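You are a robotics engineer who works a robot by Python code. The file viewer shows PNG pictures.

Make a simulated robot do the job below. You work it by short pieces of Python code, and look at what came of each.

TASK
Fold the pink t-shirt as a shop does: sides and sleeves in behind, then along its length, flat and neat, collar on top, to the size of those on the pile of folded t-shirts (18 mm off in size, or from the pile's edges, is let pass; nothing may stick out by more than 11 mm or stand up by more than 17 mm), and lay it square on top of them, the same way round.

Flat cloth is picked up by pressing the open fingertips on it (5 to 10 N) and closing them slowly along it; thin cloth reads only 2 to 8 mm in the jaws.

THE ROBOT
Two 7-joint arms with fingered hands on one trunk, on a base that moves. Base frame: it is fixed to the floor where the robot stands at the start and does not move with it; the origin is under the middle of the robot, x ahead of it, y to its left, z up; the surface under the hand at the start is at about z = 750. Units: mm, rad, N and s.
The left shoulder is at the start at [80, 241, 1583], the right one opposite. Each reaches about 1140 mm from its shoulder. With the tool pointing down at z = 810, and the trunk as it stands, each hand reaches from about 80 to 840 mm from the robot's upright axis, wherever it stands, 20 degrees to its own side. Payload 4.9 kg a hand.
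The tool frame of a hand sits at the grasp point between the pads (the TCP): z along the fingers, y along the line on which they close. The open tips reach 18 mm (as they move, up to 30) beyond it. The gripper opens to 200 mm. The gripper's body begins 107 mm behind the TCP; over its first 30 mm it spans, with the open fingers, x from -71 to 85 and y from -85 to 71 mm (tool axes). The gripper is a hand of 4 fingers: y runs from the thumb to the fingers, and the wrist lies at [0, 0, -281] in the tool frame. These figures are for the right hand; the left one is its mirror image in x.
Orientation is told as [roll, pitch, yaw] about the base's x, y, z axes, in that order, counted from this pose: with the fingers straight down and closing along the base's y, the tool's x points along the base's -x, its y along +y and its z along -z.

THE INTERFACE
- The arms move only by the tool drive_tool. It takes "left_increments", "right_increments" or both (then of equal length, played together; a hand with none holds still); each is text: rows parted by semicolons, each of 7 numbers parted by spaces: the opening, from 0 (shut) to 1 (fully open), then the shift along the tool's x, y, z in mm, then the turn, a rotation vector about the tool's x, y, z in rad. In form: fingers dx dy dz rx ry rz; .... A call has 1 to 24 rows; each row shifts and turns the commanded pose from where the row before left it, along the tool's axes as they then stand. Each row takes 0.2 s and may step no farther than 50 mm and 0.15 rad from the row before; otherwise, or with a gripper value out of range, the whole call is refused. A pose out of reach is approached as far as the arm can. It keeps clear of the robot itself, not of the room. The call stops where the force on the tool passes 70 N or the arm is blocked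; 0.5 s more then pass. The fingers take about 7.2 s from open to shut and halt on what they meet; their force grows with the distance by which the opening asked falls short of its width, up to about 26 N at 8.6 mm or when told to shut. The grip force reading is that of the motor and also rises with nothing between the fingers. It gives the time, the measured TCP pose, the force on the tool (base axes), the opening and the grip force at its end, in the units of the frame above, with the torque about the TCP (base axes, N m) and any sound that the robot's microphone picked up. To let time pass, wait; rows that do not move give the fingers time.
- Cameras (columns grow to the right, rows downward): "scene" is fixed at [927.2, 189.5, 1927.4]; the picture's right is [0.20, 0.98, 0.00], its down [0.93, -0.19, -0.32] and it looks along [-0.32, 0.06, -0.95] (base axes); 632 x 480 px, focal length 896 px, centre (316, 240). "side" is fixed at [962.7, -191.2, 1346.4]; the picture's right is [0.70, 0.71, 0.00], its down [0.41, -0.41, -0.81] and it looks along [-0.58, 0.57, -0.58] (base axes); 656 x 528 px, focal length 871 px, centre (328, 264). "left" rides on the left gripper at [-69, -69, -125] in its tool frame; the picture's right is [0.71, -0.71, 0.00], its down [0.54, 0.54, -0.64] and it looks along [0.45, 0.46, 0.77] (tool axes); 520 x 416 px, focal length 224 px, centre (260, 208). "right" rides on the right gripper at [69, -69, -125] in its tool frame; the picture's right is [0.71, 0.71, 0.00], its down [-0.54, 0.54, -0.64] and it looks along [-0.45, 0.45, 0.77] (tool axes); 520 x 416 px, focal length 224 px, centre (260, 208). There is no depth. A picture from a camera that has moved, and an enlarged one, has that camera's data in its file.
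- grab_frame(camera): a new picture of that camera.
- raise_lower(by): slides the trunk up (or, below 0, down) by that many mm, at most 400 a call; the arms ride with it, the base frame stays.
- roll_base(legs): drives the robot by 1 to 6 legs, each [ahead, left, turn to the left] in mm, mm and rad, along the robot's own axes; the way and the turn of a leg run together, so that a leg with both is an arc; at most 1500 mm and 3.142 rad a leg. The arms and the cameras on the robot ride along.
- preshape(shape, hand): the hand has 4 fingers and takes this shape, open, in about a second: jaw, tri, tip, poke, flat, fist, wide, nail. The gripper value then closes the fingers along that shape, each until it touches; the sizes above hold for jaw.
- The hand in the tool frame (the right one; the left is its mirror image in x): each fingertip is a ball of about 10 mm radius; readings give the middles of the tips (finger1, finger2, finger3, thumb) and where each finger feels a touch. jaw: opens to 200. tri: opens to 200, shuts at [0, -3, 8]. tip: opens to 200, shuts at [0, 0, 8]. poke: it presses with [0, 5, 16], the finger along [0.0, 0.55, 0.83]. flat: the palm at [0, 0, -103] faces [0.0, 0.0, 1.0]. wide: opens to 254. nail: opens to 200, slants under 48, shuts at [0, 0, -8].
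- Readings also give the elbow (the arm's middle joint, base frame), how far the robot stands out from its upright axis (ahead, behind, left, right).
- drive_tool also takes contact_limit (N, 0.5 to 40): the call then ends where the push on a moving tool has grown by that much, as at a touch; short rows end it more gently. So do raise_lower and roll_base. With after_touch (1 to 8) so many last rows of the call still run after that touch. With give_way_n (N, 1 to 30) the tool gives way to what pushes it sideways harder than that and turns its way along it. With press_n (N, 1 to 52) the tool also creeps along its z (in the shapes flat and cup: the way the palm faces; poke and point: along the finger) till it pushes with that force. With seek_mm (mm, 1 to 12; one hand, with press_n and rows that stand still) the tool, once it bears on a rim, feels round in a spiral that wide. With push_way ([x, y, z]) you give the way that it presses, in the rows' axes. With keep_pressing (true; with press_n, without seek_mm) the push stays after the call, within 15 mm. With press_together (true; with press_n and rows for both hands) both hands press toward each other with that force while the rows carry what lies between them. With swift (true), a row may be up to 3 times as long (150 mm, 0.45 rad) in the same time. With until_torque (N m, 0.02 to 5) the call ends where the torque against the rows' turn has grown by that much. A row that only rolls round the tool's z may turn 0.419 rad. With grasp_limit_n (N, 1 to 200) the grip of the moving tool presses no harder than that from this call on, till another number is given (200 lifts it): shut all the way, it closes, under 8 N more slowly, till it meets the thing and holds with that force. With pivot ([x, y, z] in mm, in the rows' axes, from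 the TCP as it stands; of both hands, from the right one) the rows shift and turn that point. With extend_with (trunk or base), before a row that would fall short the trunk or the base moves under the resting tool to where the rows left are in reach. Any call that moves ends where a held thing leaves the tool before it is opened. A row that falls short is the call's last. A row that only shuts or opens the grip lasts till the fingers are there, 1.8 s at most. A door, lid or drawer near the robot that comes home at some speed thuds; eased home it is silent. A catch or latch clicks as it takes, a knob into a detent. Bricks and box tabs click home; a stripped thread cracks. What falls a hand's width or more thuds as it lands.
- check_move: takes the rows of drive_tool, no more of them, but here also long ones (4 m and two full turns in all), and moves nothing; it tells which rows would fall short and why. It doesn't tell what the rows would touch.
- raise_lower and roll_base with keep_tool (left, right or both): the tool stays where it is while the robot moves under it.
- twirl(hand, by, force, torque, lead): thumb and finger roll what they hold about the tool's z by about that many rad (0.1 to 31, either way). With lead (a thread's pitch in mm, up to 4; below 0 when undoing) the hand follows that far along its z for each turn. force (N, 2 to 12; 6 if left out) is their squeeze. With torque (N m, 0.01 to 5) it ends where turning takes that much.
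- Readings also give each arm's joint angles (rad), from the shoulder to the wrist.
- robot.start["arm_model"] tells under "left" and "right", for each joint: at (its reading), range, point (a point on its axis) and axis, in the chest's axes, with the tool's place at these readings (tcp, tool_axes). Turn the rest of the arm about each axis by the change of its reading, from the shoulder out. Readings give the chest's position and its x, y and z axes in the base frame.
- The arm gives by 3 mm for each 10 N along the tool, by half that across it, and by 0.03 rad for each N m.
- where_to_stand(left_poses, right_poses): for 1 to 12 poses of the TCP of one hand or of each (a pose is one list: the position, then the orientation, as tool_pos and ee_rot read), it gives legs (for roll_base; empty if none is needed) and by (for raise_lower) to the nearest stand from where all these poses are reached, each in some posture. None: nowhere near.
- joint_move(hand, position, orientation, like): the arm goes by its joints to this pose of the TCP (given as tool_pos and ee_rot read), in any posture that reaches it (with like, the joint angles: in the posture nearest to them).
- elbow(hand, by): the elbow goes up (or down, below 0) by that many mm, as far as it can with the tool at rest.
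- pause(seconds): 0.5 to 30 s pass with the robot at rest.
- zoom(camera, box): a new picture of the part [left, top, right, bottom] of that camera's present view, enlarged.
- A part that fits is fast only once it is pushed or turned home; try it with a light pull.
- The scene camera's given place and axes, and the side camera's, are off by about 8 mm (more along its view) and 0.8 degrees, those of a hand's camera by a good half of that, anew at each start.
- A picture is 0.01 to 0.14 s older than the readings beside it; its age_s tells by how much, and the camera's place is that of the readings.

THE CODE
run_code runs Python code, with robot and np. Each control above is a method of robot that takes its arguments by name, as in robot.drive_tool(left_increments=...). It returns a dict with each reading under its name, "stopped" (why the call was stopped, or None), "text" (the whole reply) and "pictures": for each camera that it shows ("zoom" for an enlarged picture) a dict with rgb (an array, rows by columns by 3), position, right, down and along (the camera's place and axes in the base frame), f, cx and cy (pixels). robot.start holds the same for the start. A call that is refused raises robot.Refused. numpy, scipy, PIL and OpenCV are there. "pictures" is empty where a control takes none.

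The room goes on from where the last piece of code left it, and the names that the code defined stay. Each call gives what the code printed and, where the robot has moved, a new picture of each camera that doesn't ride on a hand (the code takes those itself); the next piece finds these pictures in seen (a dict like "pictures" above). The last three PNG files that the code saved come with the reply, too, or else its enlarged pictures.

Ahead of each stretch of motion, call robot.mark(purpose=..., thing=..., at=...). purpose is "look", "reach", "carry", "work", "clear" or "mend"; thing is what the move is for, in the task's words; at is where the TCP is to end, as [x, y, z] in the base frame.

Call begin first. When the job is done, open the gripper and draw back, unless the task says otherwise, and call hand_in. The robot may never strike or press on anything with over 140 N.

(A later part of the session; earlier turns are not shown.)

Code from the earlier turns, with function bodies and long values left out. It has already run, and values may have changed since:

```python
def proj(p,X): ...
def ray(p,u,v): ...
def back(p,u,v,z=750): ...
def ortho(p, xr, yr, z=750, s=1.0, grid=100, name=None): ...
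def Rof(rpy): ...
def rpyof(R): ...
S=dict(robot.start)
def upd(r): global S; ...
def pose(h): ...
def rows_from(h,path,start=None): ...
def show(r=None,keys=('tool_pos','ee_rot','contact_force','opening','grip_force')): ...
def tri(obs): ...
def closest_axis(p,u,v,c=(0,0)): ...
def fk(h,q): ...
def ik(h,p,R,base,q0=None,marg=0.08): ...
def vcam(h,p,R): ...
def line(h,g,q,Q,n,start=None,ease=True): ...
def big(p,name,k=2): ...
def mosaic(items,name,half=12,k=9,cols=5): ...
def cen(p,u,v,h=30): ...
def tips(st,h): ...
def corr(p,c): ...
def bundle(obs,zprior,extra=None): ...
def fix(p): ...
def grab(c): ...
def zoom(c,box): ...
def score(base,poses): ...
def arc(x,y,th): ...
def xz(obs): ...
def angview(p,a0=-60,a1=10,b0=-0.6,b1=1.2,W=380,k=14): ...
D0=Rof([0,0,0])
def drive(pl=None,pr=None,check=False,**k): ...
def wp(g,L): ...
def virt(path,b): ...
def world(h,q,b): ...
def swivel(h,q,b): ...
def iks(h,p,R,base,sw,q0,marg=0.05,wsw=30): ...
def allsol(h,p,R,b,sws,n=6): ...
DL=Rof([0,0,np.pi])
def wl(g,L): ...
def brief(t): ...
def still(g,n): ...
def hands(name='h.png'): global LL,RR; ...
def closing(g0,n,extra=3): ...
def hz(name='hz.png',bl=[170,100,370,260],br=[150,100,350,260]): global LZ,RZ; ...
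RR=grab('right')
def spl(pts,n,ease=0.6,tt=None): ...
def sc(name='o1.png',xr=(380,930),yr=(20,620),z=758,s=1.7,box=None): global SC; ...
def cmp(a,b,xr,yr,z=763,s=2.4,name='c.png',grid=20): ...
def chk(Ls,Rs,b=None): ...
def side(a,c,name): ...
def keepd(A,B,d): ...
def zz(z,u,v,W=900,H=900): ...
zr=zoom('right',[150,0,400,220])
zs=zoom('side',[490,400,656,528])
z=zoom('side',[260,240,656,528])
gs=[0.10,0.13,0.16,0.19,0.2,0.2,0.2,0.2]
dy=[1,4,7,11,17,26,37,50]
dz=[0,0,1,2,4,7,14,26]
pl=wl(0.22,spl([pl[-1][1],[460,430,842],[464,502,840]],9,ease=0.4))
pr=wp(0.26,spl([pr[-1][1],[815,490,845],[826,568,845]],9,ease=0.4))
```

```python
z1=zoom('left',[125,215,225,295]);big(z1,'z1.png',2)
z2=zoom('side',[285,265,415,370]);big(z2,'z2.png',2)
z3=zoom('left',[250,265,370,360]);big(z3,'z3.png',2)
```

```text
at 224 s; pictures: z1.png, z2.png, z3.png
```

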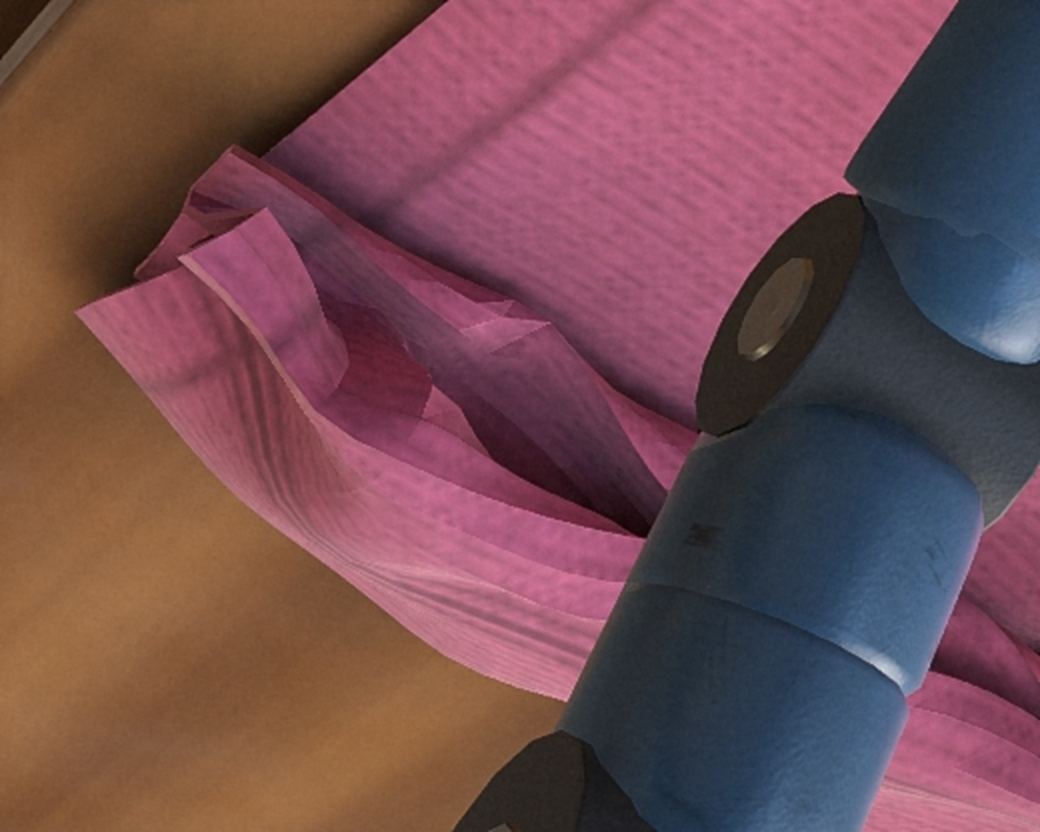

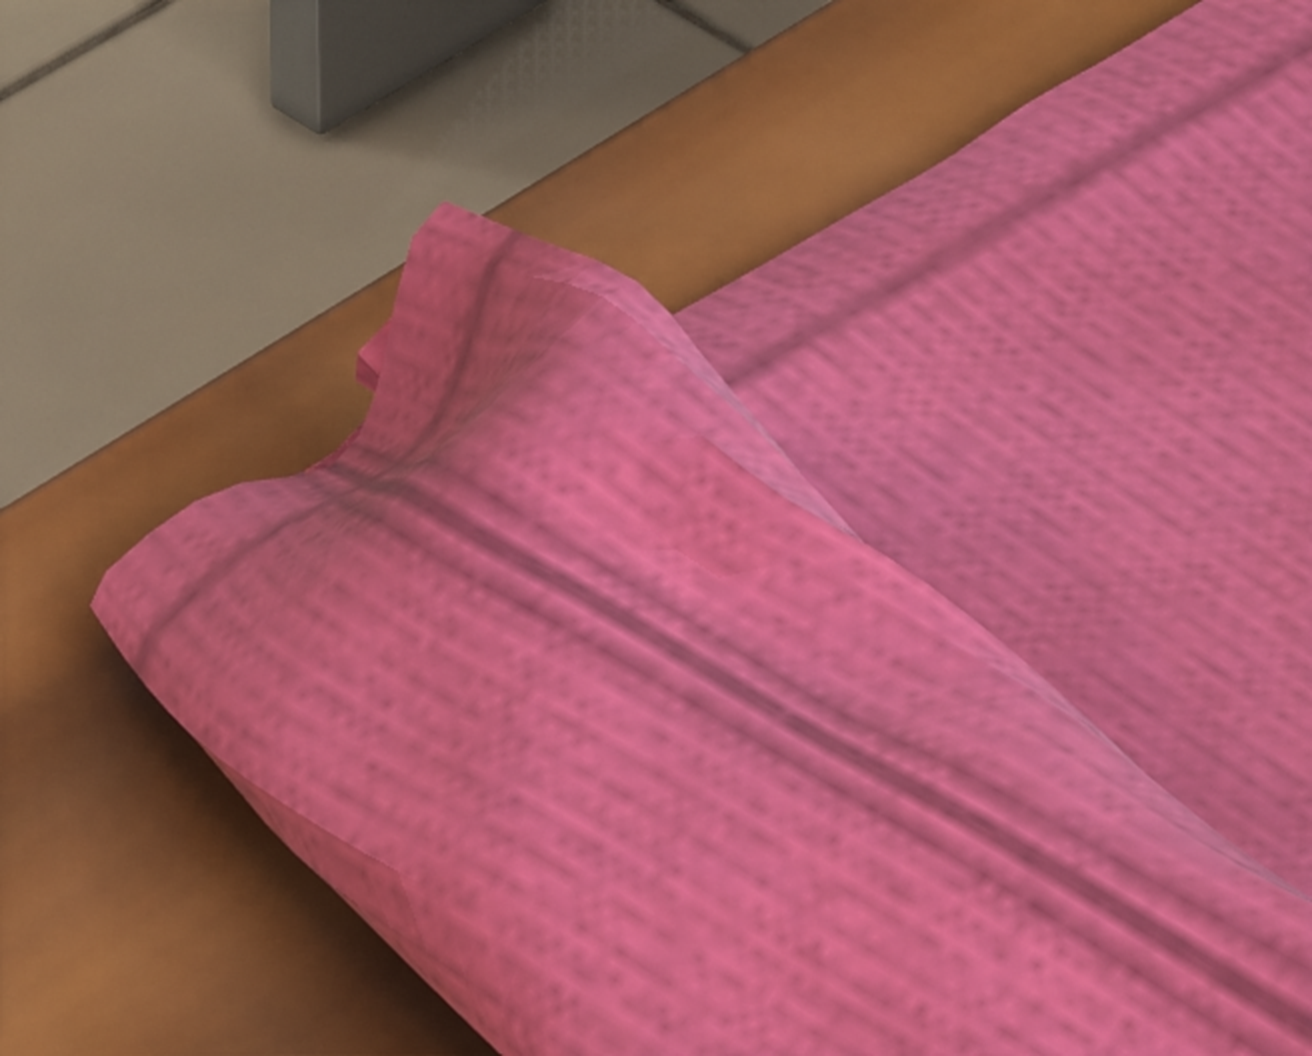

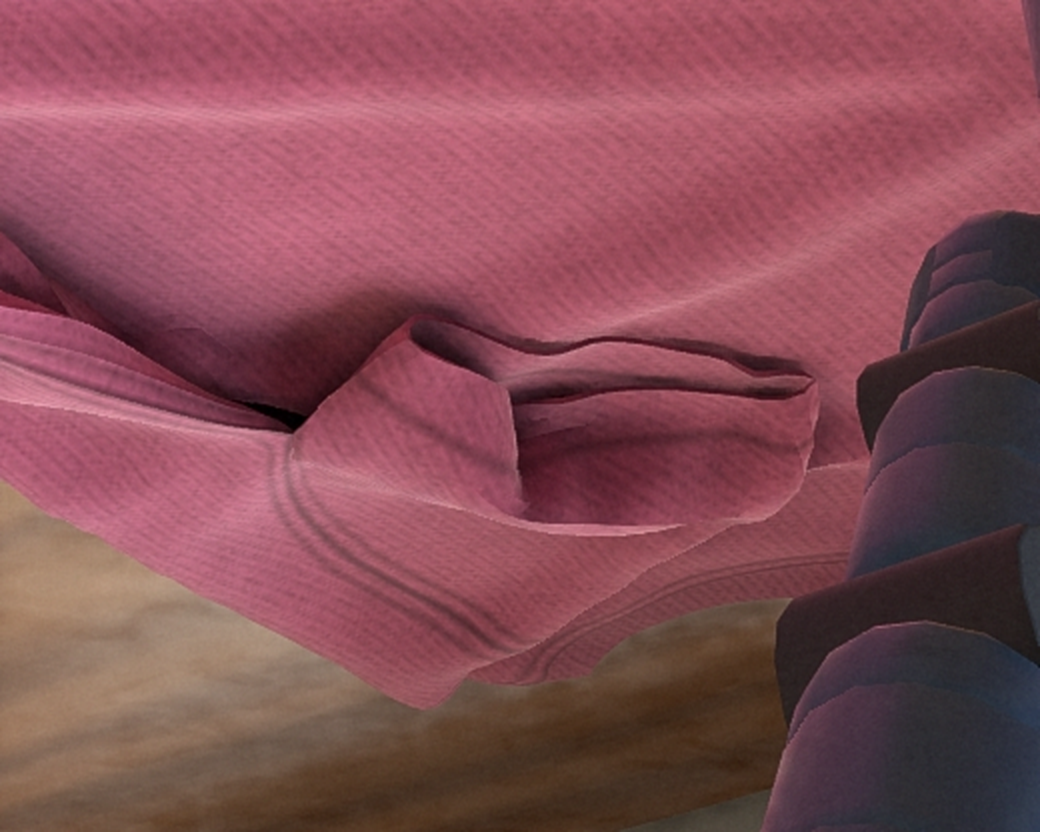

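```python
def z2x(z,u,v): return (fix(z),u/2,v/2)
z4=zoom('scene',[310,155,390,215]);big(z4,'z4.png',2)
z5=zoom('scene',[360,350,480,470]);big(z5,'z5.png',2)
z6=zoom('side',[500,400,656,528]);big(z6,'z6.png',2)
print(tri([z2x(z2,445,203),z2x(z1,182,260)]))
print(tri([z2x(z2,640,285),z2x(z1,325,415)]))
print(tri([z2x(z2,92,605),z2x(z1,77,314)]))
print(tri([z2x(z2,360,355),z2x(z1,233,147)]))
```

```text
(array([438.5, 331.5, 784.7]), [1.4, 1.4])
(array([464.4, 329.5, 791. ]), [5.0, 5.0])
(array([439.2, 279.2, 760.6]), [1.2, 1.2])
(array([435.8, 325.3, 764.3]), [1.8, 1.8])
at 224 s; pictures: z4.png, z5.png, z6.png
```

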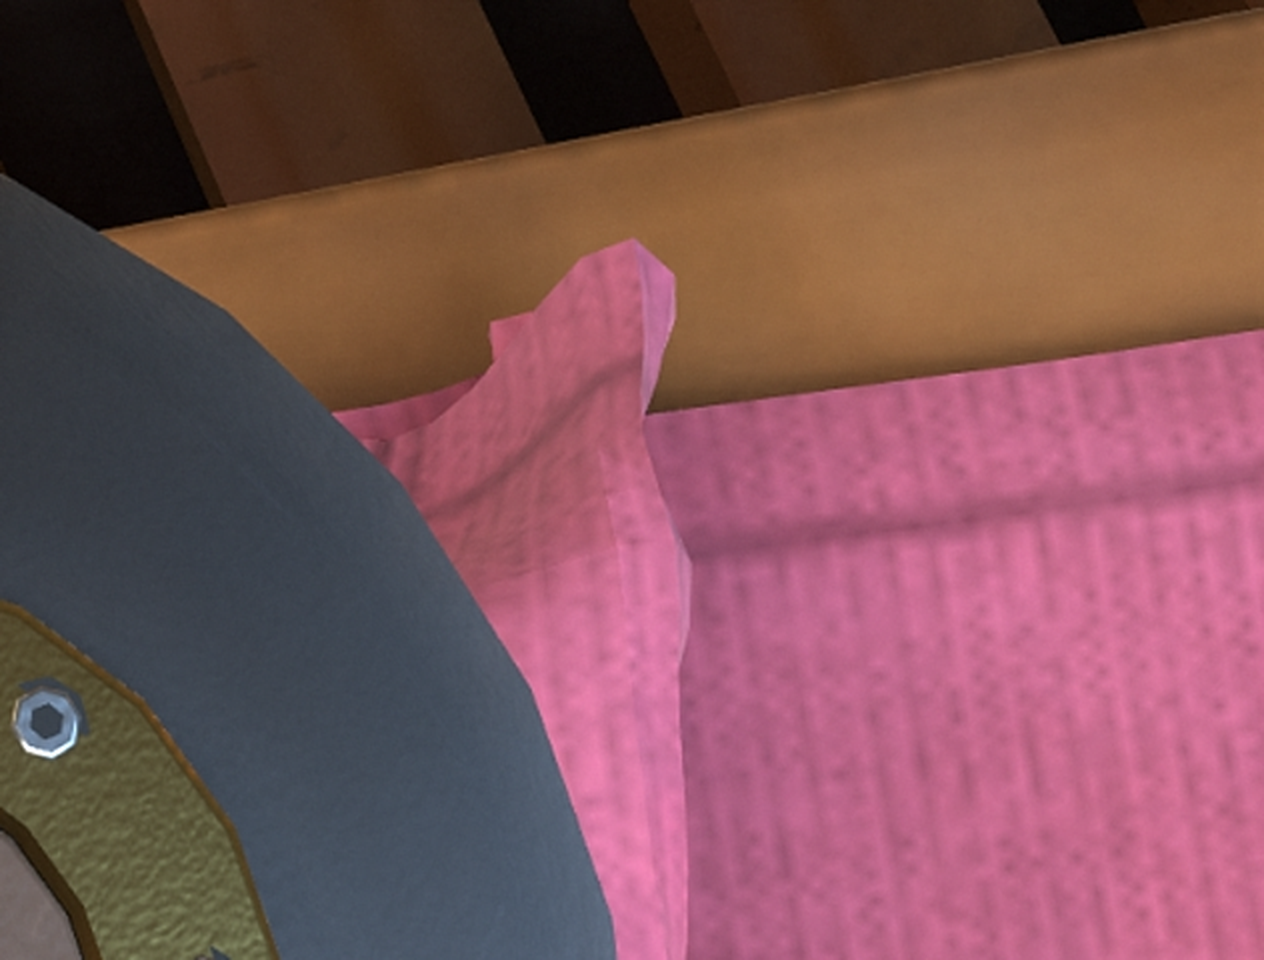

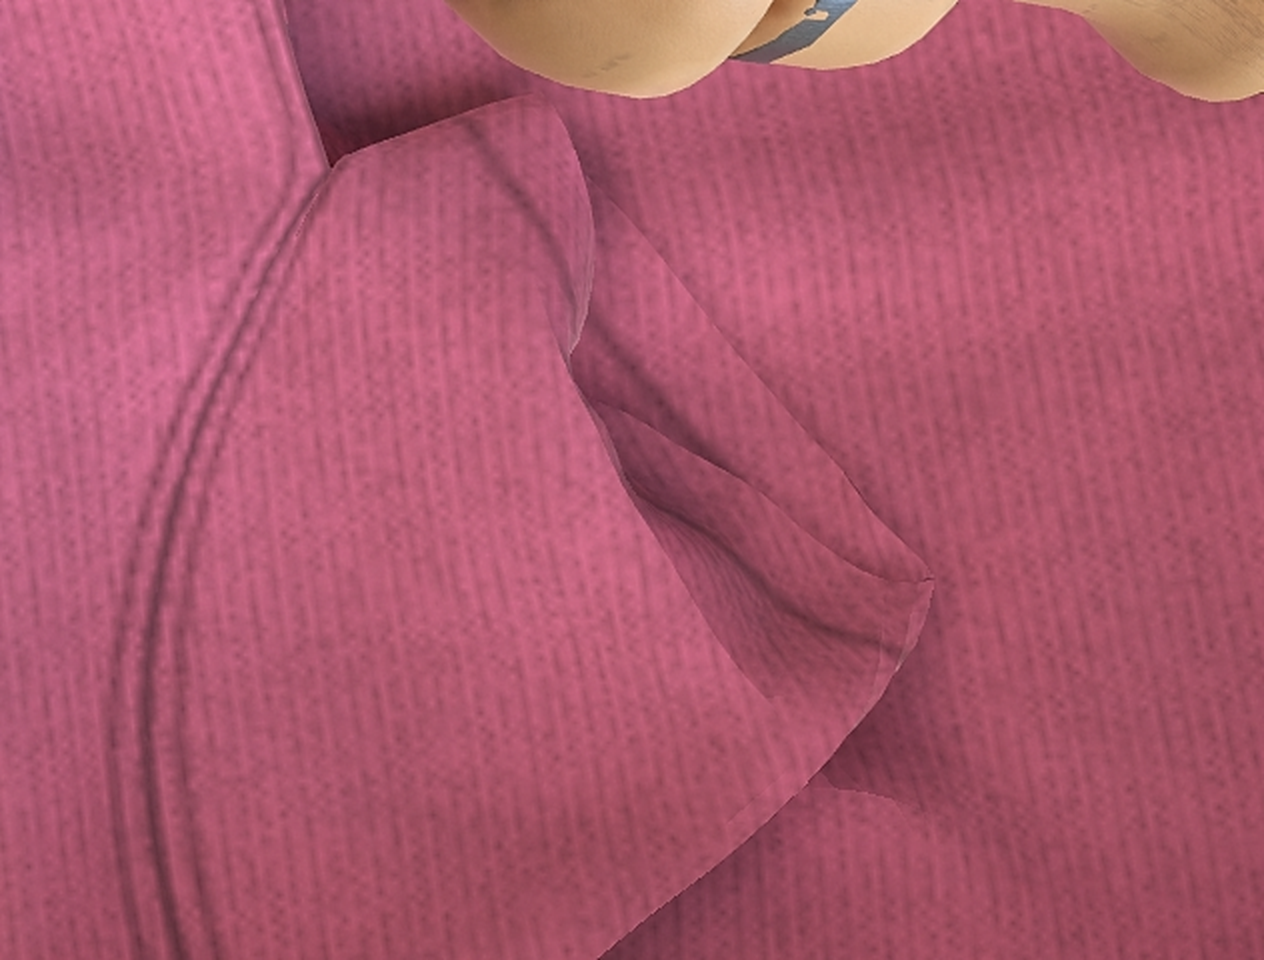

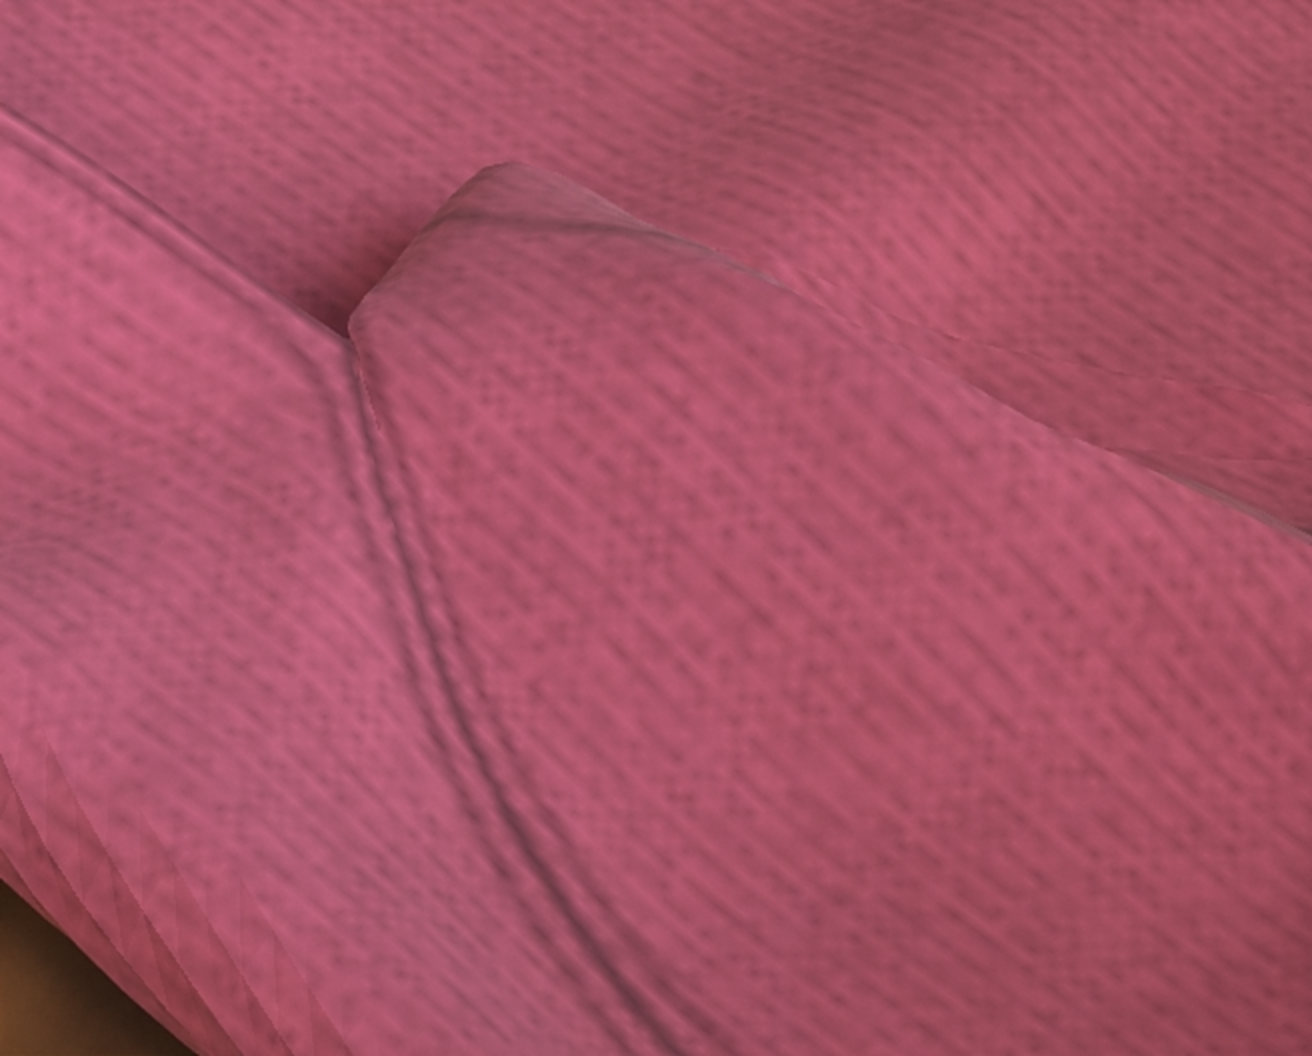

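```python
print('corner',tri([z2x(z5,540,97),z2x(z6,505,163),z2x(z3,415,335)]))
print('armpit',tri([z2x(z5,333,165),z2x(z6,350,335),z2x(z3,297,432)]))
print('peak',tri([z2x(z5,568,360),z2x(z3,520,480)]),tri([z2x(z5,568,360),z2x(z3,512,395)]))
print('ridge',tri([z2x(z5,630,490),z2x(z3,560,530)]))
print('tip',tri([z2x(z5,932,578),z2x(z3,812,378)]))
print('tab',tri([z2x(z2,445,203),z2x(z4,633,240),z2x(z1,182,260)]))
print('tab2',tri([z2x(z2,600,290),z2x(z4,612,520)]))
print('tab3',tri([z2x(z2,515,232),z2x(z4,640,365)]))
```

```text
corner (array([714.5, 349.1, 770. ]), [0.6, 1.4, 1.0])
armpit (array([719.4, 312.3, 775.7]), [0.3, 0.5, 0.7])
peak (array([758.1, 340.6, 782.2]), [0.8, 0.8]) (array([755.9, 343.1, 765.7]), [0.5, 0.5])
ridge (array([778.1, 340.9, 786.5]), [5.3, 5.3])
tip (array([800.9, 391.6, 763. ]), [1.1, 1.1])
tab (array([439. , 331. , 784.5]), [1.3, 0.8, 1.7])
tab2 (array([470.6, 322.3, 795.5]), [1.1, 1.1])
tab3 (array([454. , 328. , 790.5]), [0.1, 0.1])
at 224 s; pictures: none, as the robot has not moved
```

```python
robot.mark(purpose='mend',thing='pink t-shirt (crumpled hem end and sleeve ridge of the first flap)',at=[462,321,786])
pl=wl(0.16,spl([[464.6,502,840],[463,400,838],[462,330,826],[462,321,808],[462,321,786.5]],13))
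pr=wp(0.08,spl([[825.5,568,844.5],[815,420,840],[800,325,822],[792,310,806]],13))
r=drive(pl,pr)
show()
z=zoom('left',[190,120,350,260]);big(z,'z1.png',2)
z=zoom('side',[275,250,415,370]);big(z,'z2.png',2)
```

```text
t 227.3 stopped None base [97.4, 306.7, 0.374] chest [106.9, 303.3, 1409.1]
left tool_pos=[461.3, 320.4, 786.2] ee_rot=[-0.002, -0.004, -3.14] contact_force=[0.1, -0.1, -1.3] opening=32.7 grip_force=0.0
right tool_pos=[793.6, 309.7, 805.7] ee_rot=[0.002, -0.002, -0.002] contact_force=[-1.8, -0.5, -0.6] opening=16.1 grip_force=0.0
at 227 s; pictures: scene, side, z1.png, z2.png
```

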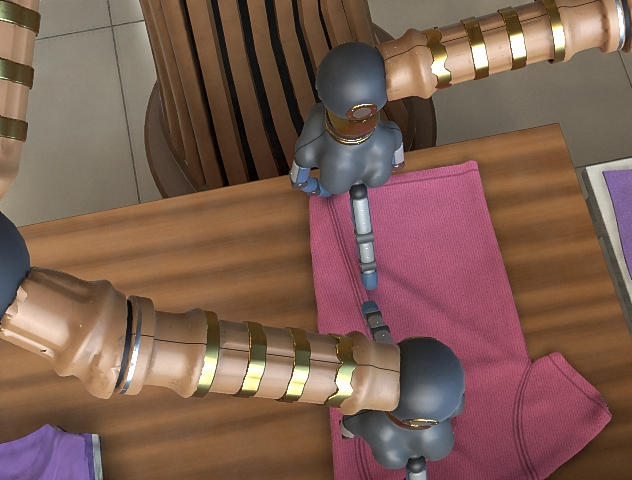

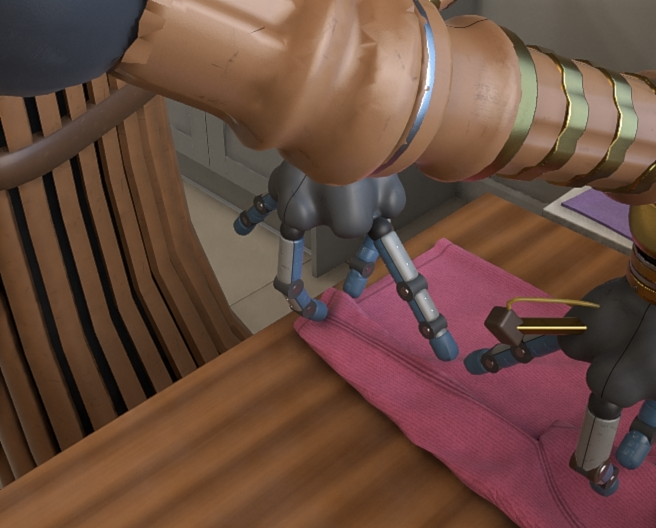

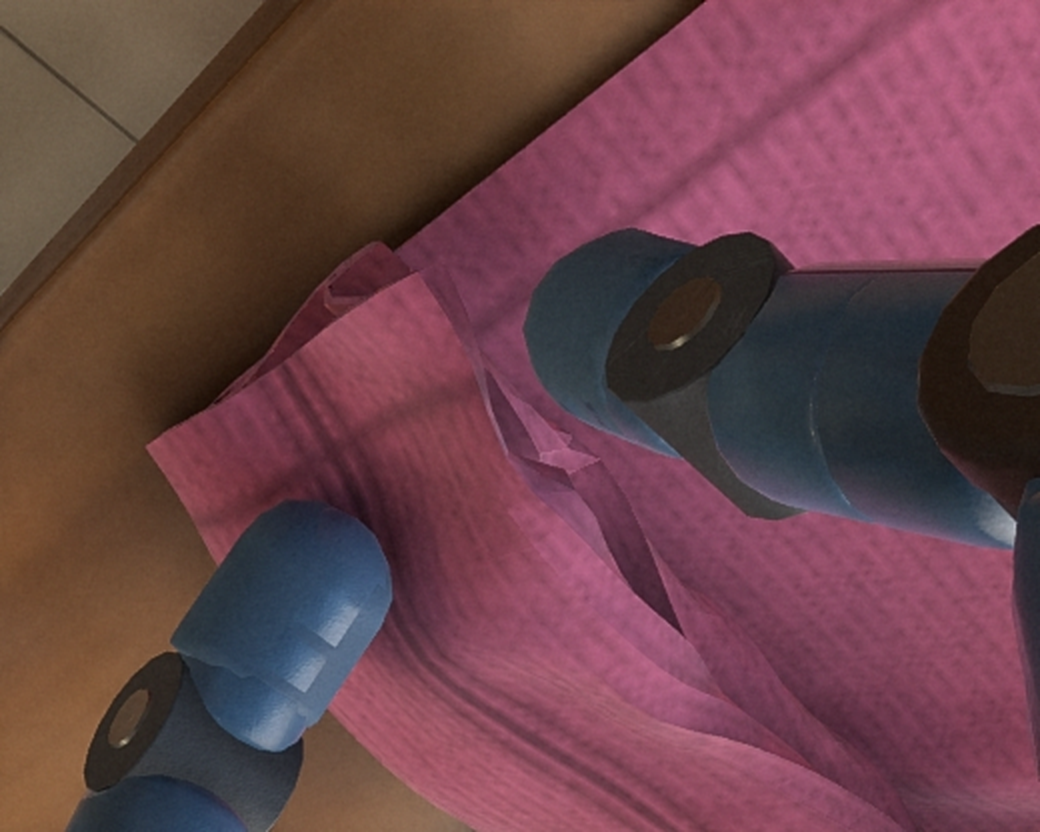

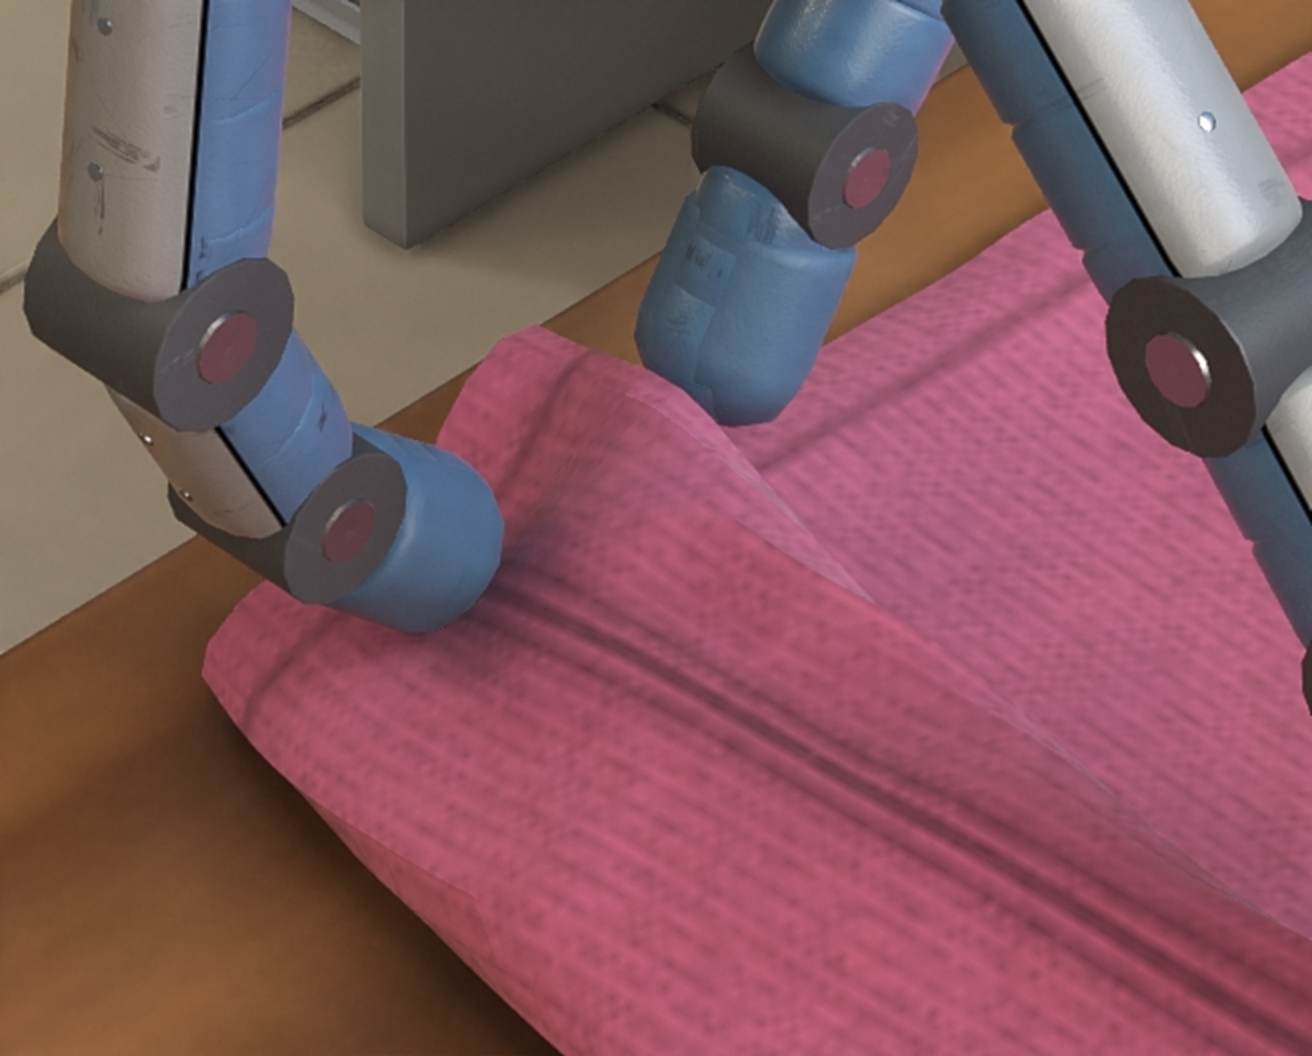

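```python
pl=[(max(0,0.16*(1-(i+1)/7)),np.array([461.5,321.5,785.5]),DL) for i in range(9)]
r=upd(robot.drive_tool(left_increments=rows_from('left',pl),grasp_limit_n=20))
print(S['left']['opening'] if 'left' in S else '')
P=list(spl([[793.6,309.7,805.7],[788,311,790],[784,318,784.5],[768,352,784],[752,386,783.5],[752,392,795],[765,385,815]],16))
r=drive(pr=wp(0.08,P))
show()
z=zoom('right',[150,0,430,224]);big(z,'z1.png',2)
z=zoom('left',[190,120,350,260]);big(z,'z2.png',2)
z3=zoom('left',[250,265,400,385]);big(z3,'z3.png',2)
```

```text
t 233.8 stopped None base [97.4, 306.7, 0.374] chest [106.8, 303.7, 1410.2]
left tool_pos=[462.2, 321.8, 784.9] ee_rot=[0.0, 0.004, -3.14] contact_force=[0.4, -1.4, -0.2] opening=19.6 grip_force=20.4
right tool_pos=[764.1, 384.9, 815.6] ee_rot=[0.002, 0.0, 0.007] contact_force=[-1.7, -0.3, -1.6] opening=16.1 grip_force=0.0
at 234 s; pictures: scene, side, z1.png, z2.png, z3.png
```

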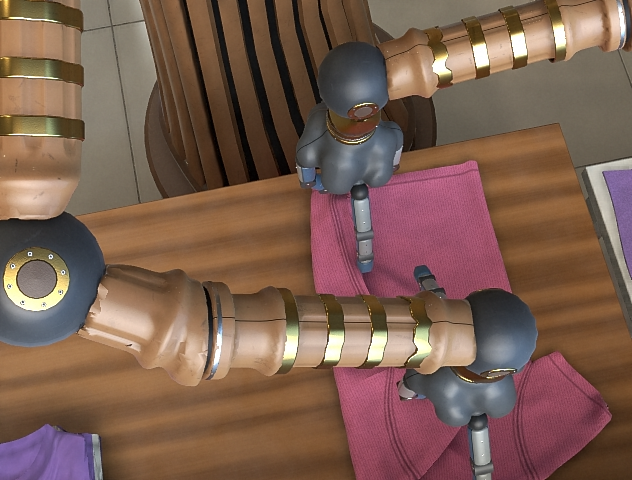

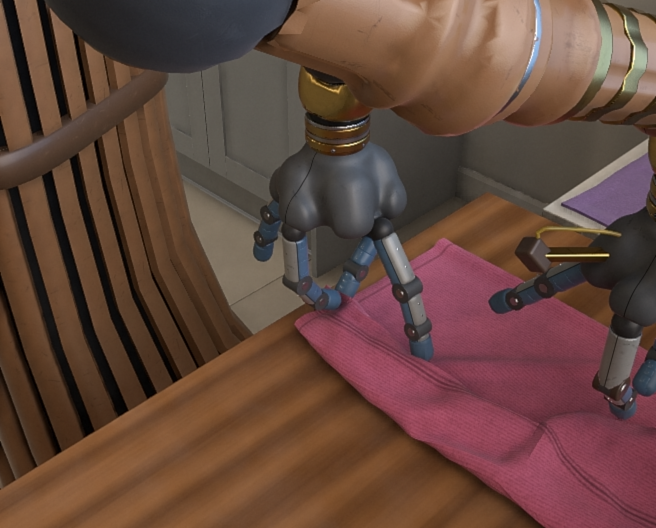

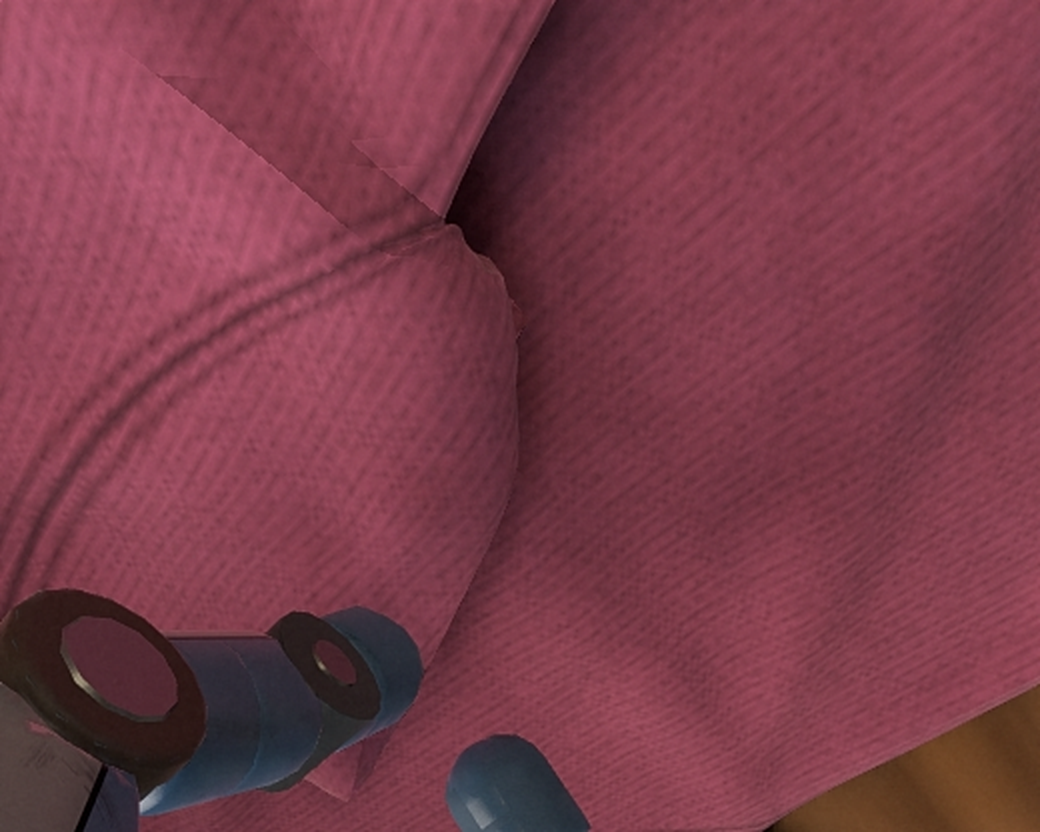

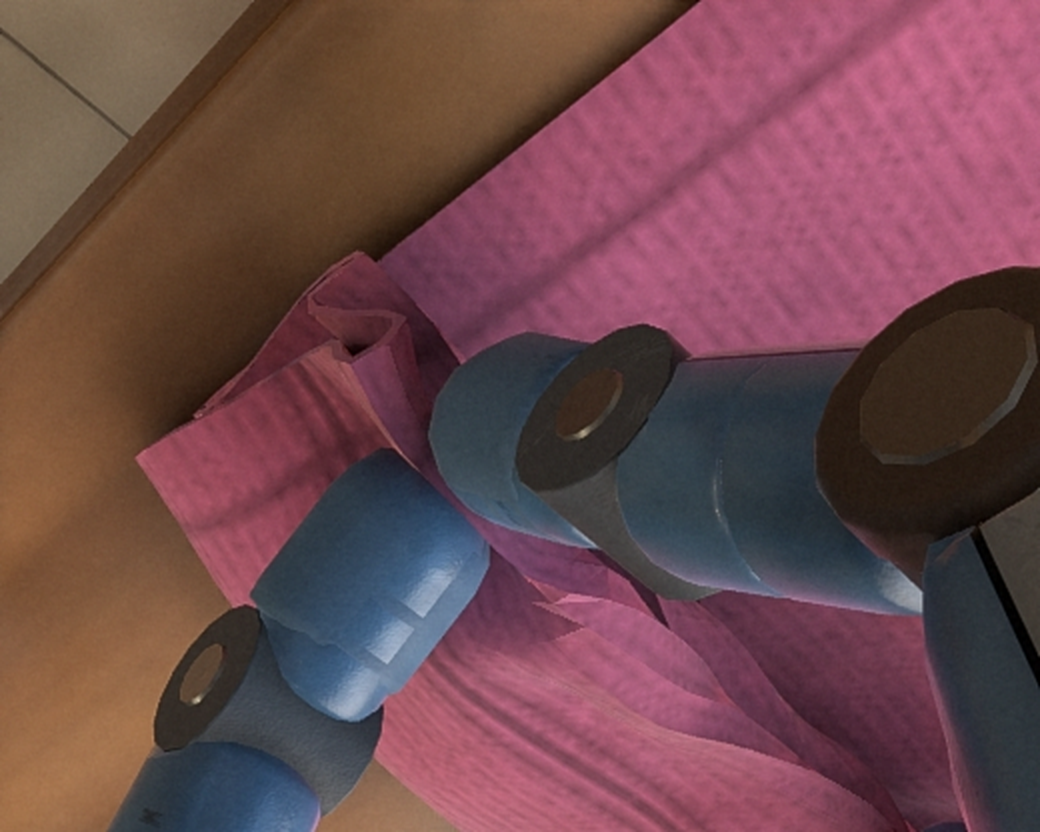

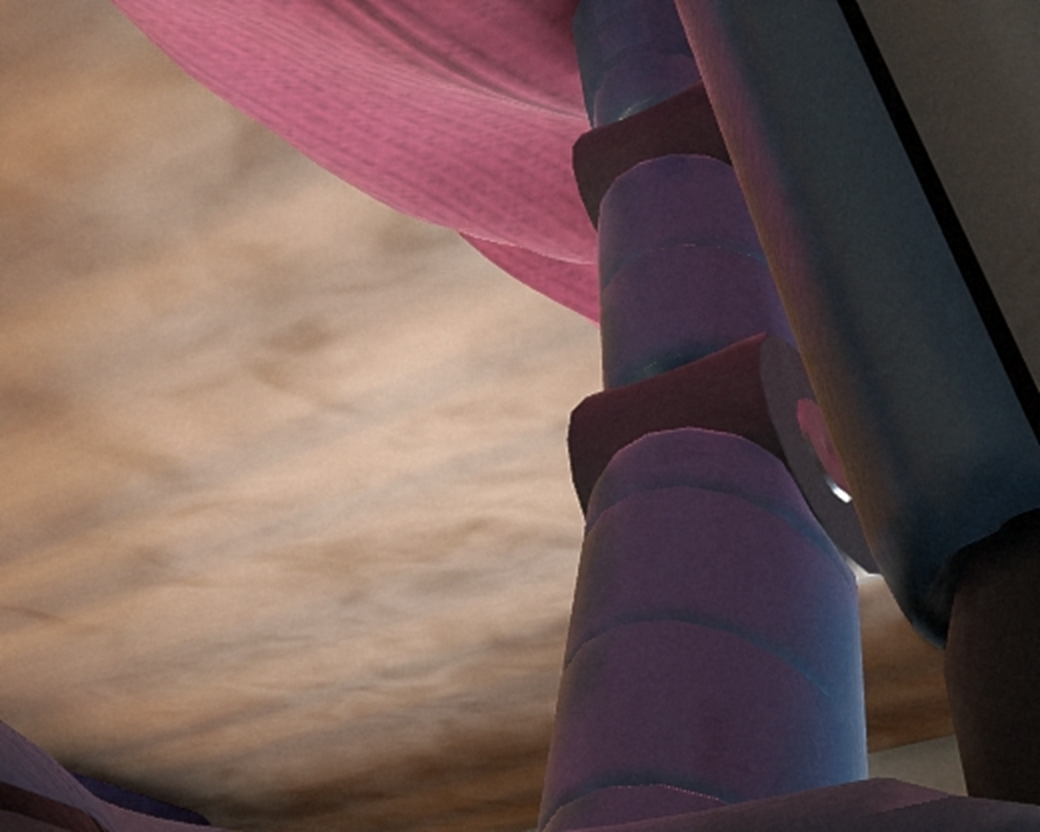

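```python
sc('o1.png',xr=(380,950),yr=(100,620))
hands('h.png')
o=ortho(fix(RR),(660,960),(190,490),z=768,s=3,grid=50,name='o2.png')
```

```text
at 234 s; pictures: o1.png, h.png, o2.png
```

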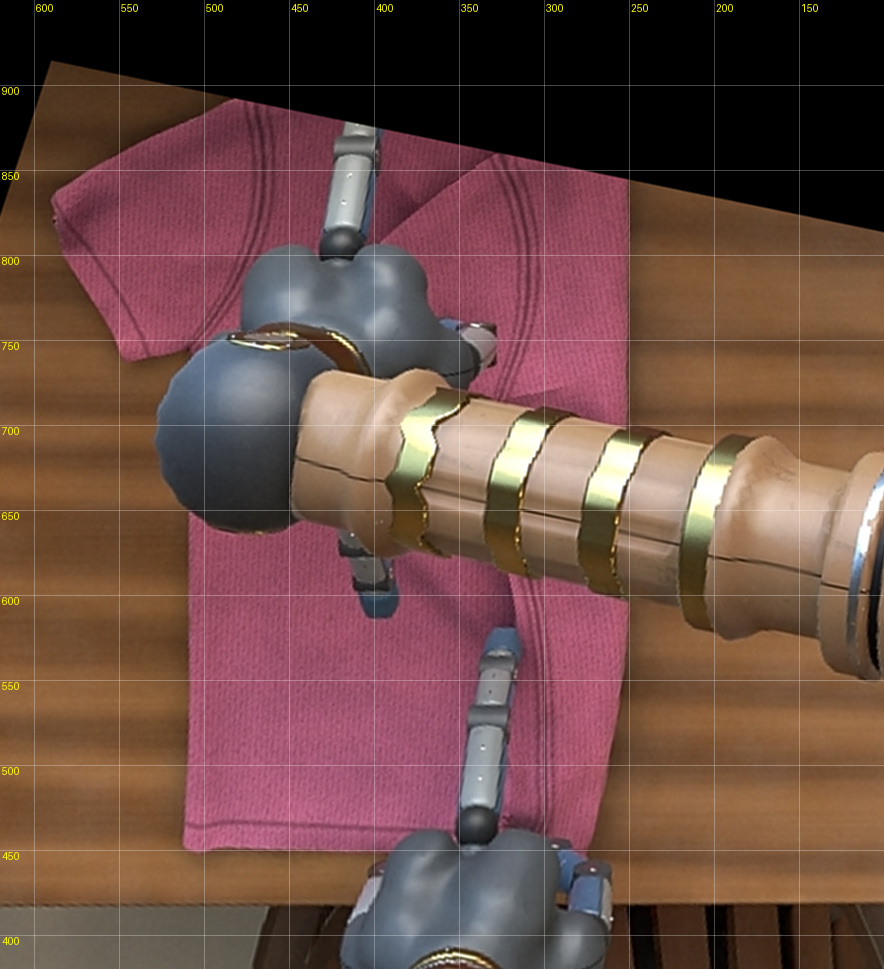

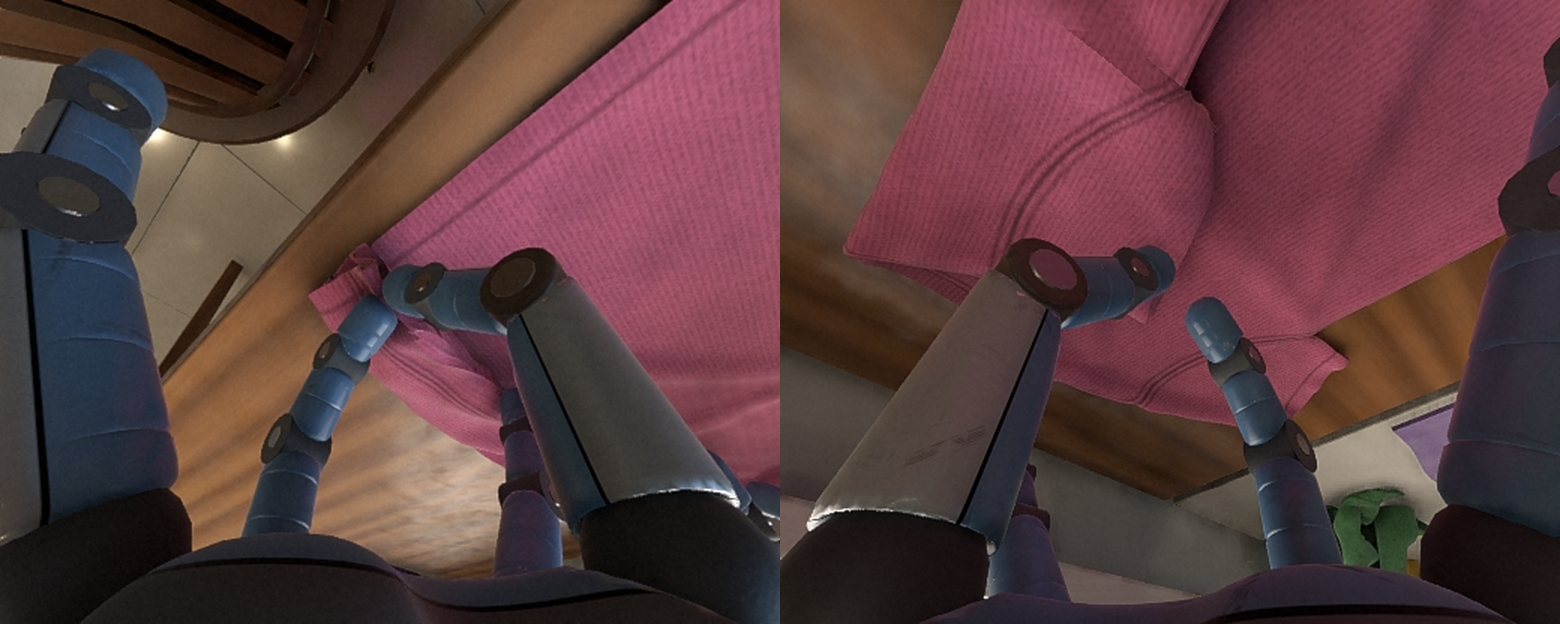

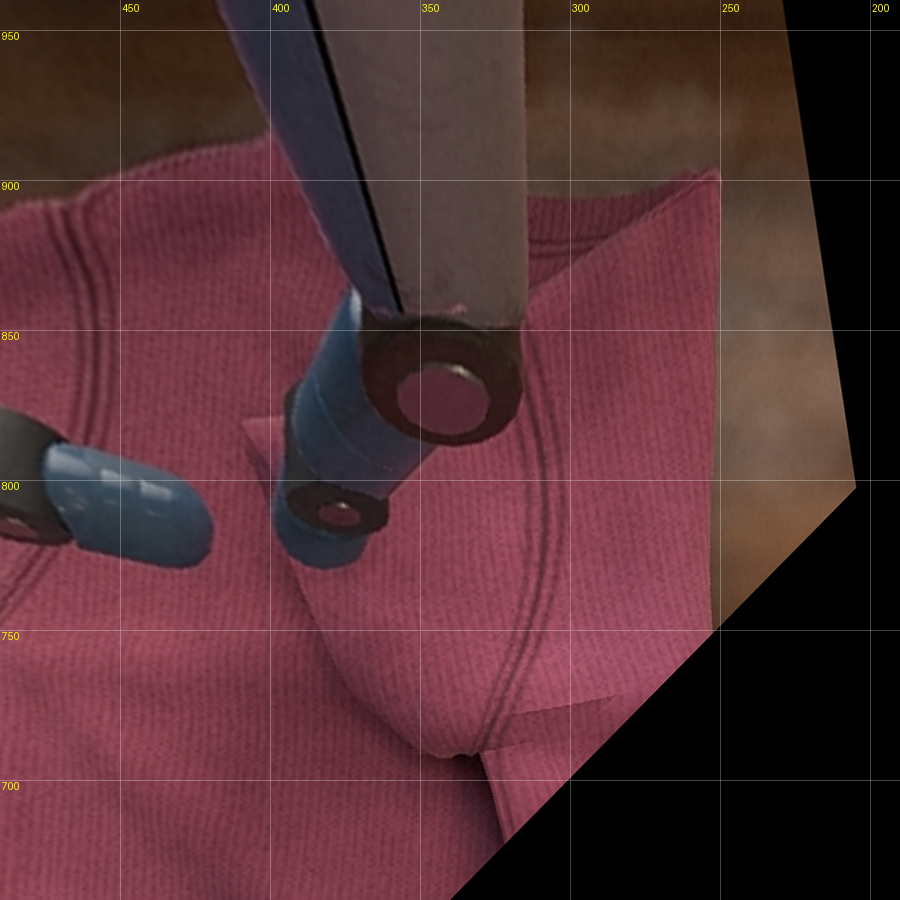

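```python
zs=zoom('side',[470,380,656,528])
o=ortho(fix(zs),(660,860),(230,430),z=768,s=4.5,grid=25,name='o1.png')
zr=zoom('right',[60,20,330,236])
o=ortho(fix(zr),(660,860),(230,430),z=768,s=4.5,grid=25,name='o2.png')
```

```text
at 234 s; pictures: o1.png, o2.png
```

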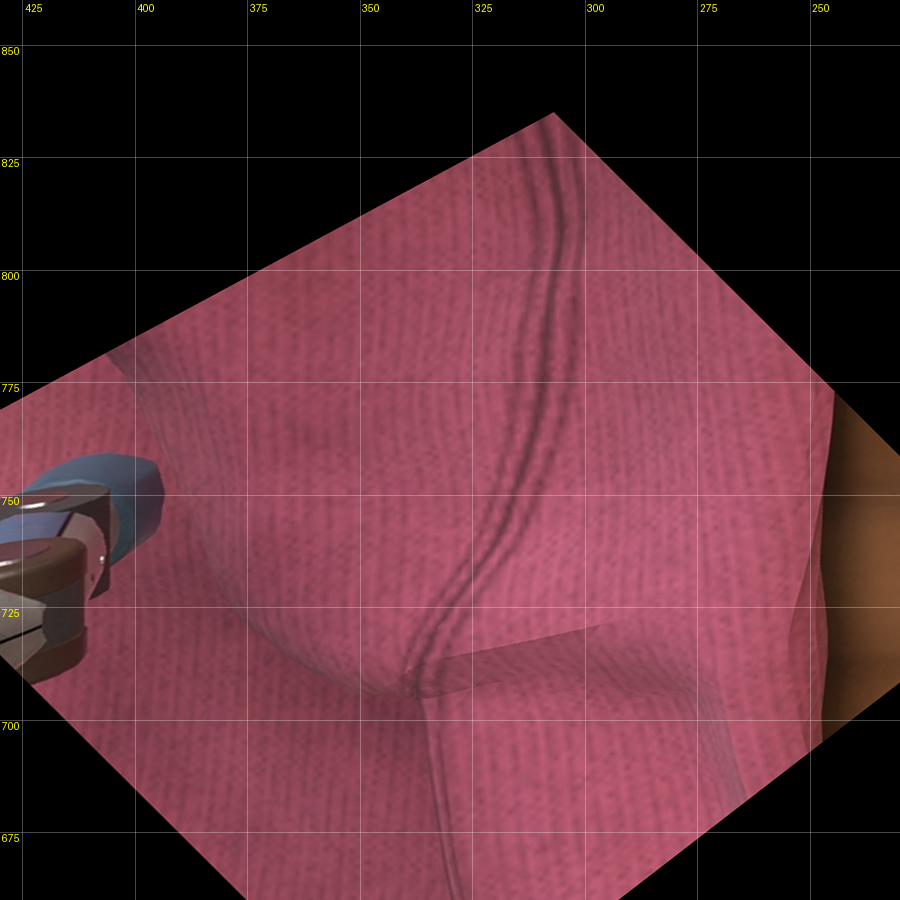

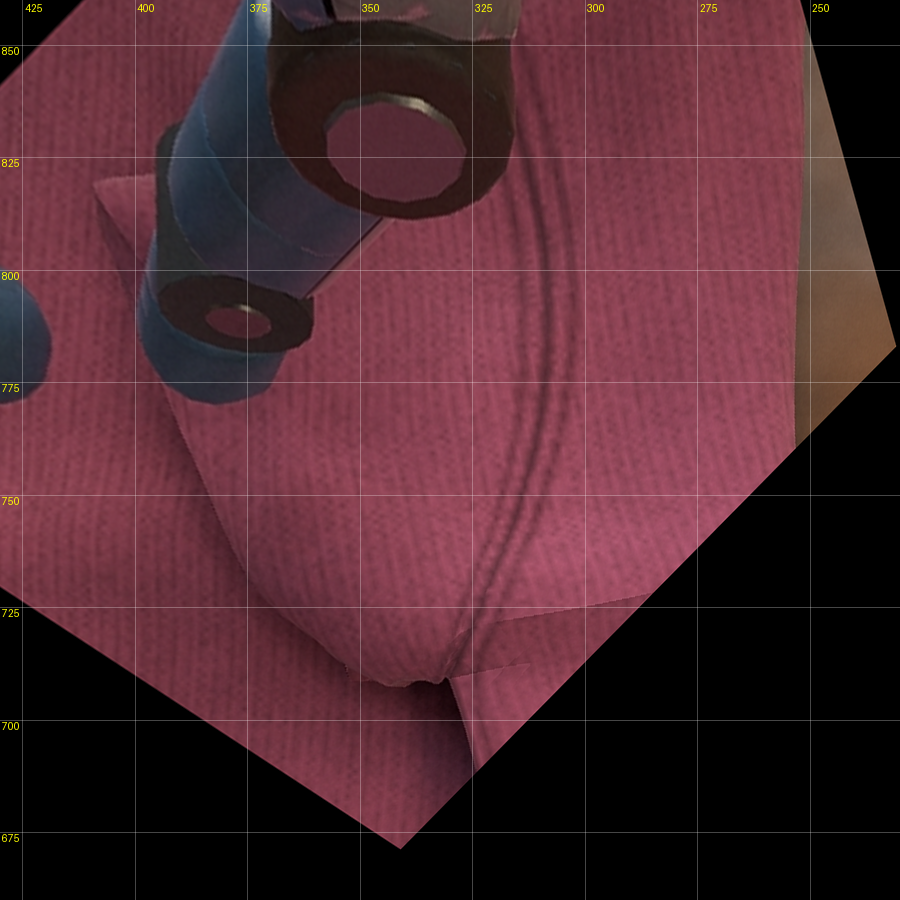

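```python
robot.mark(purpose='mend',thing='pink t-shirt (stroke the first flap back to its fold line)',at=[787,262,776.5])
P=list(spl([[764,385,815.6],[774,325,803],[778,301,788],[778.5,298,777.5]],7))+list(spl([[778.5,298,776.5],[786,264,776.5]],7))
r=drive(pr=wp(0.08,P))
show()
hands('h.png')
o=ortho(fix(RR),(660,960),(190,490),z=768,s=3,grid=50,name='o2.png')
zs=zoom('side',[400,320,656,528]);big(zs,'z.png',2)
```

```text
t 237.1 stopped None base [97.4, 306.7, 0.374] chest [106.7, 303.0, 1409.4]
left tool_pos=[462.1, 321.8, 784.9] ee_rot=[0.0, 0.004, -3.14] contact_force=[0.3, -1.6, -0.4] opening=19.6 grip_force=19.1
right tool_pos=[785.8, 263.6, 776.5] ee_rot=[-0.003, 0.004, -0.002] contact_force=[-2.0, -1.9, -2.2] opening=16.1 grip_force=0.1
at 237 s; pictures: scene, side, h.png, o2.png, z.png
```

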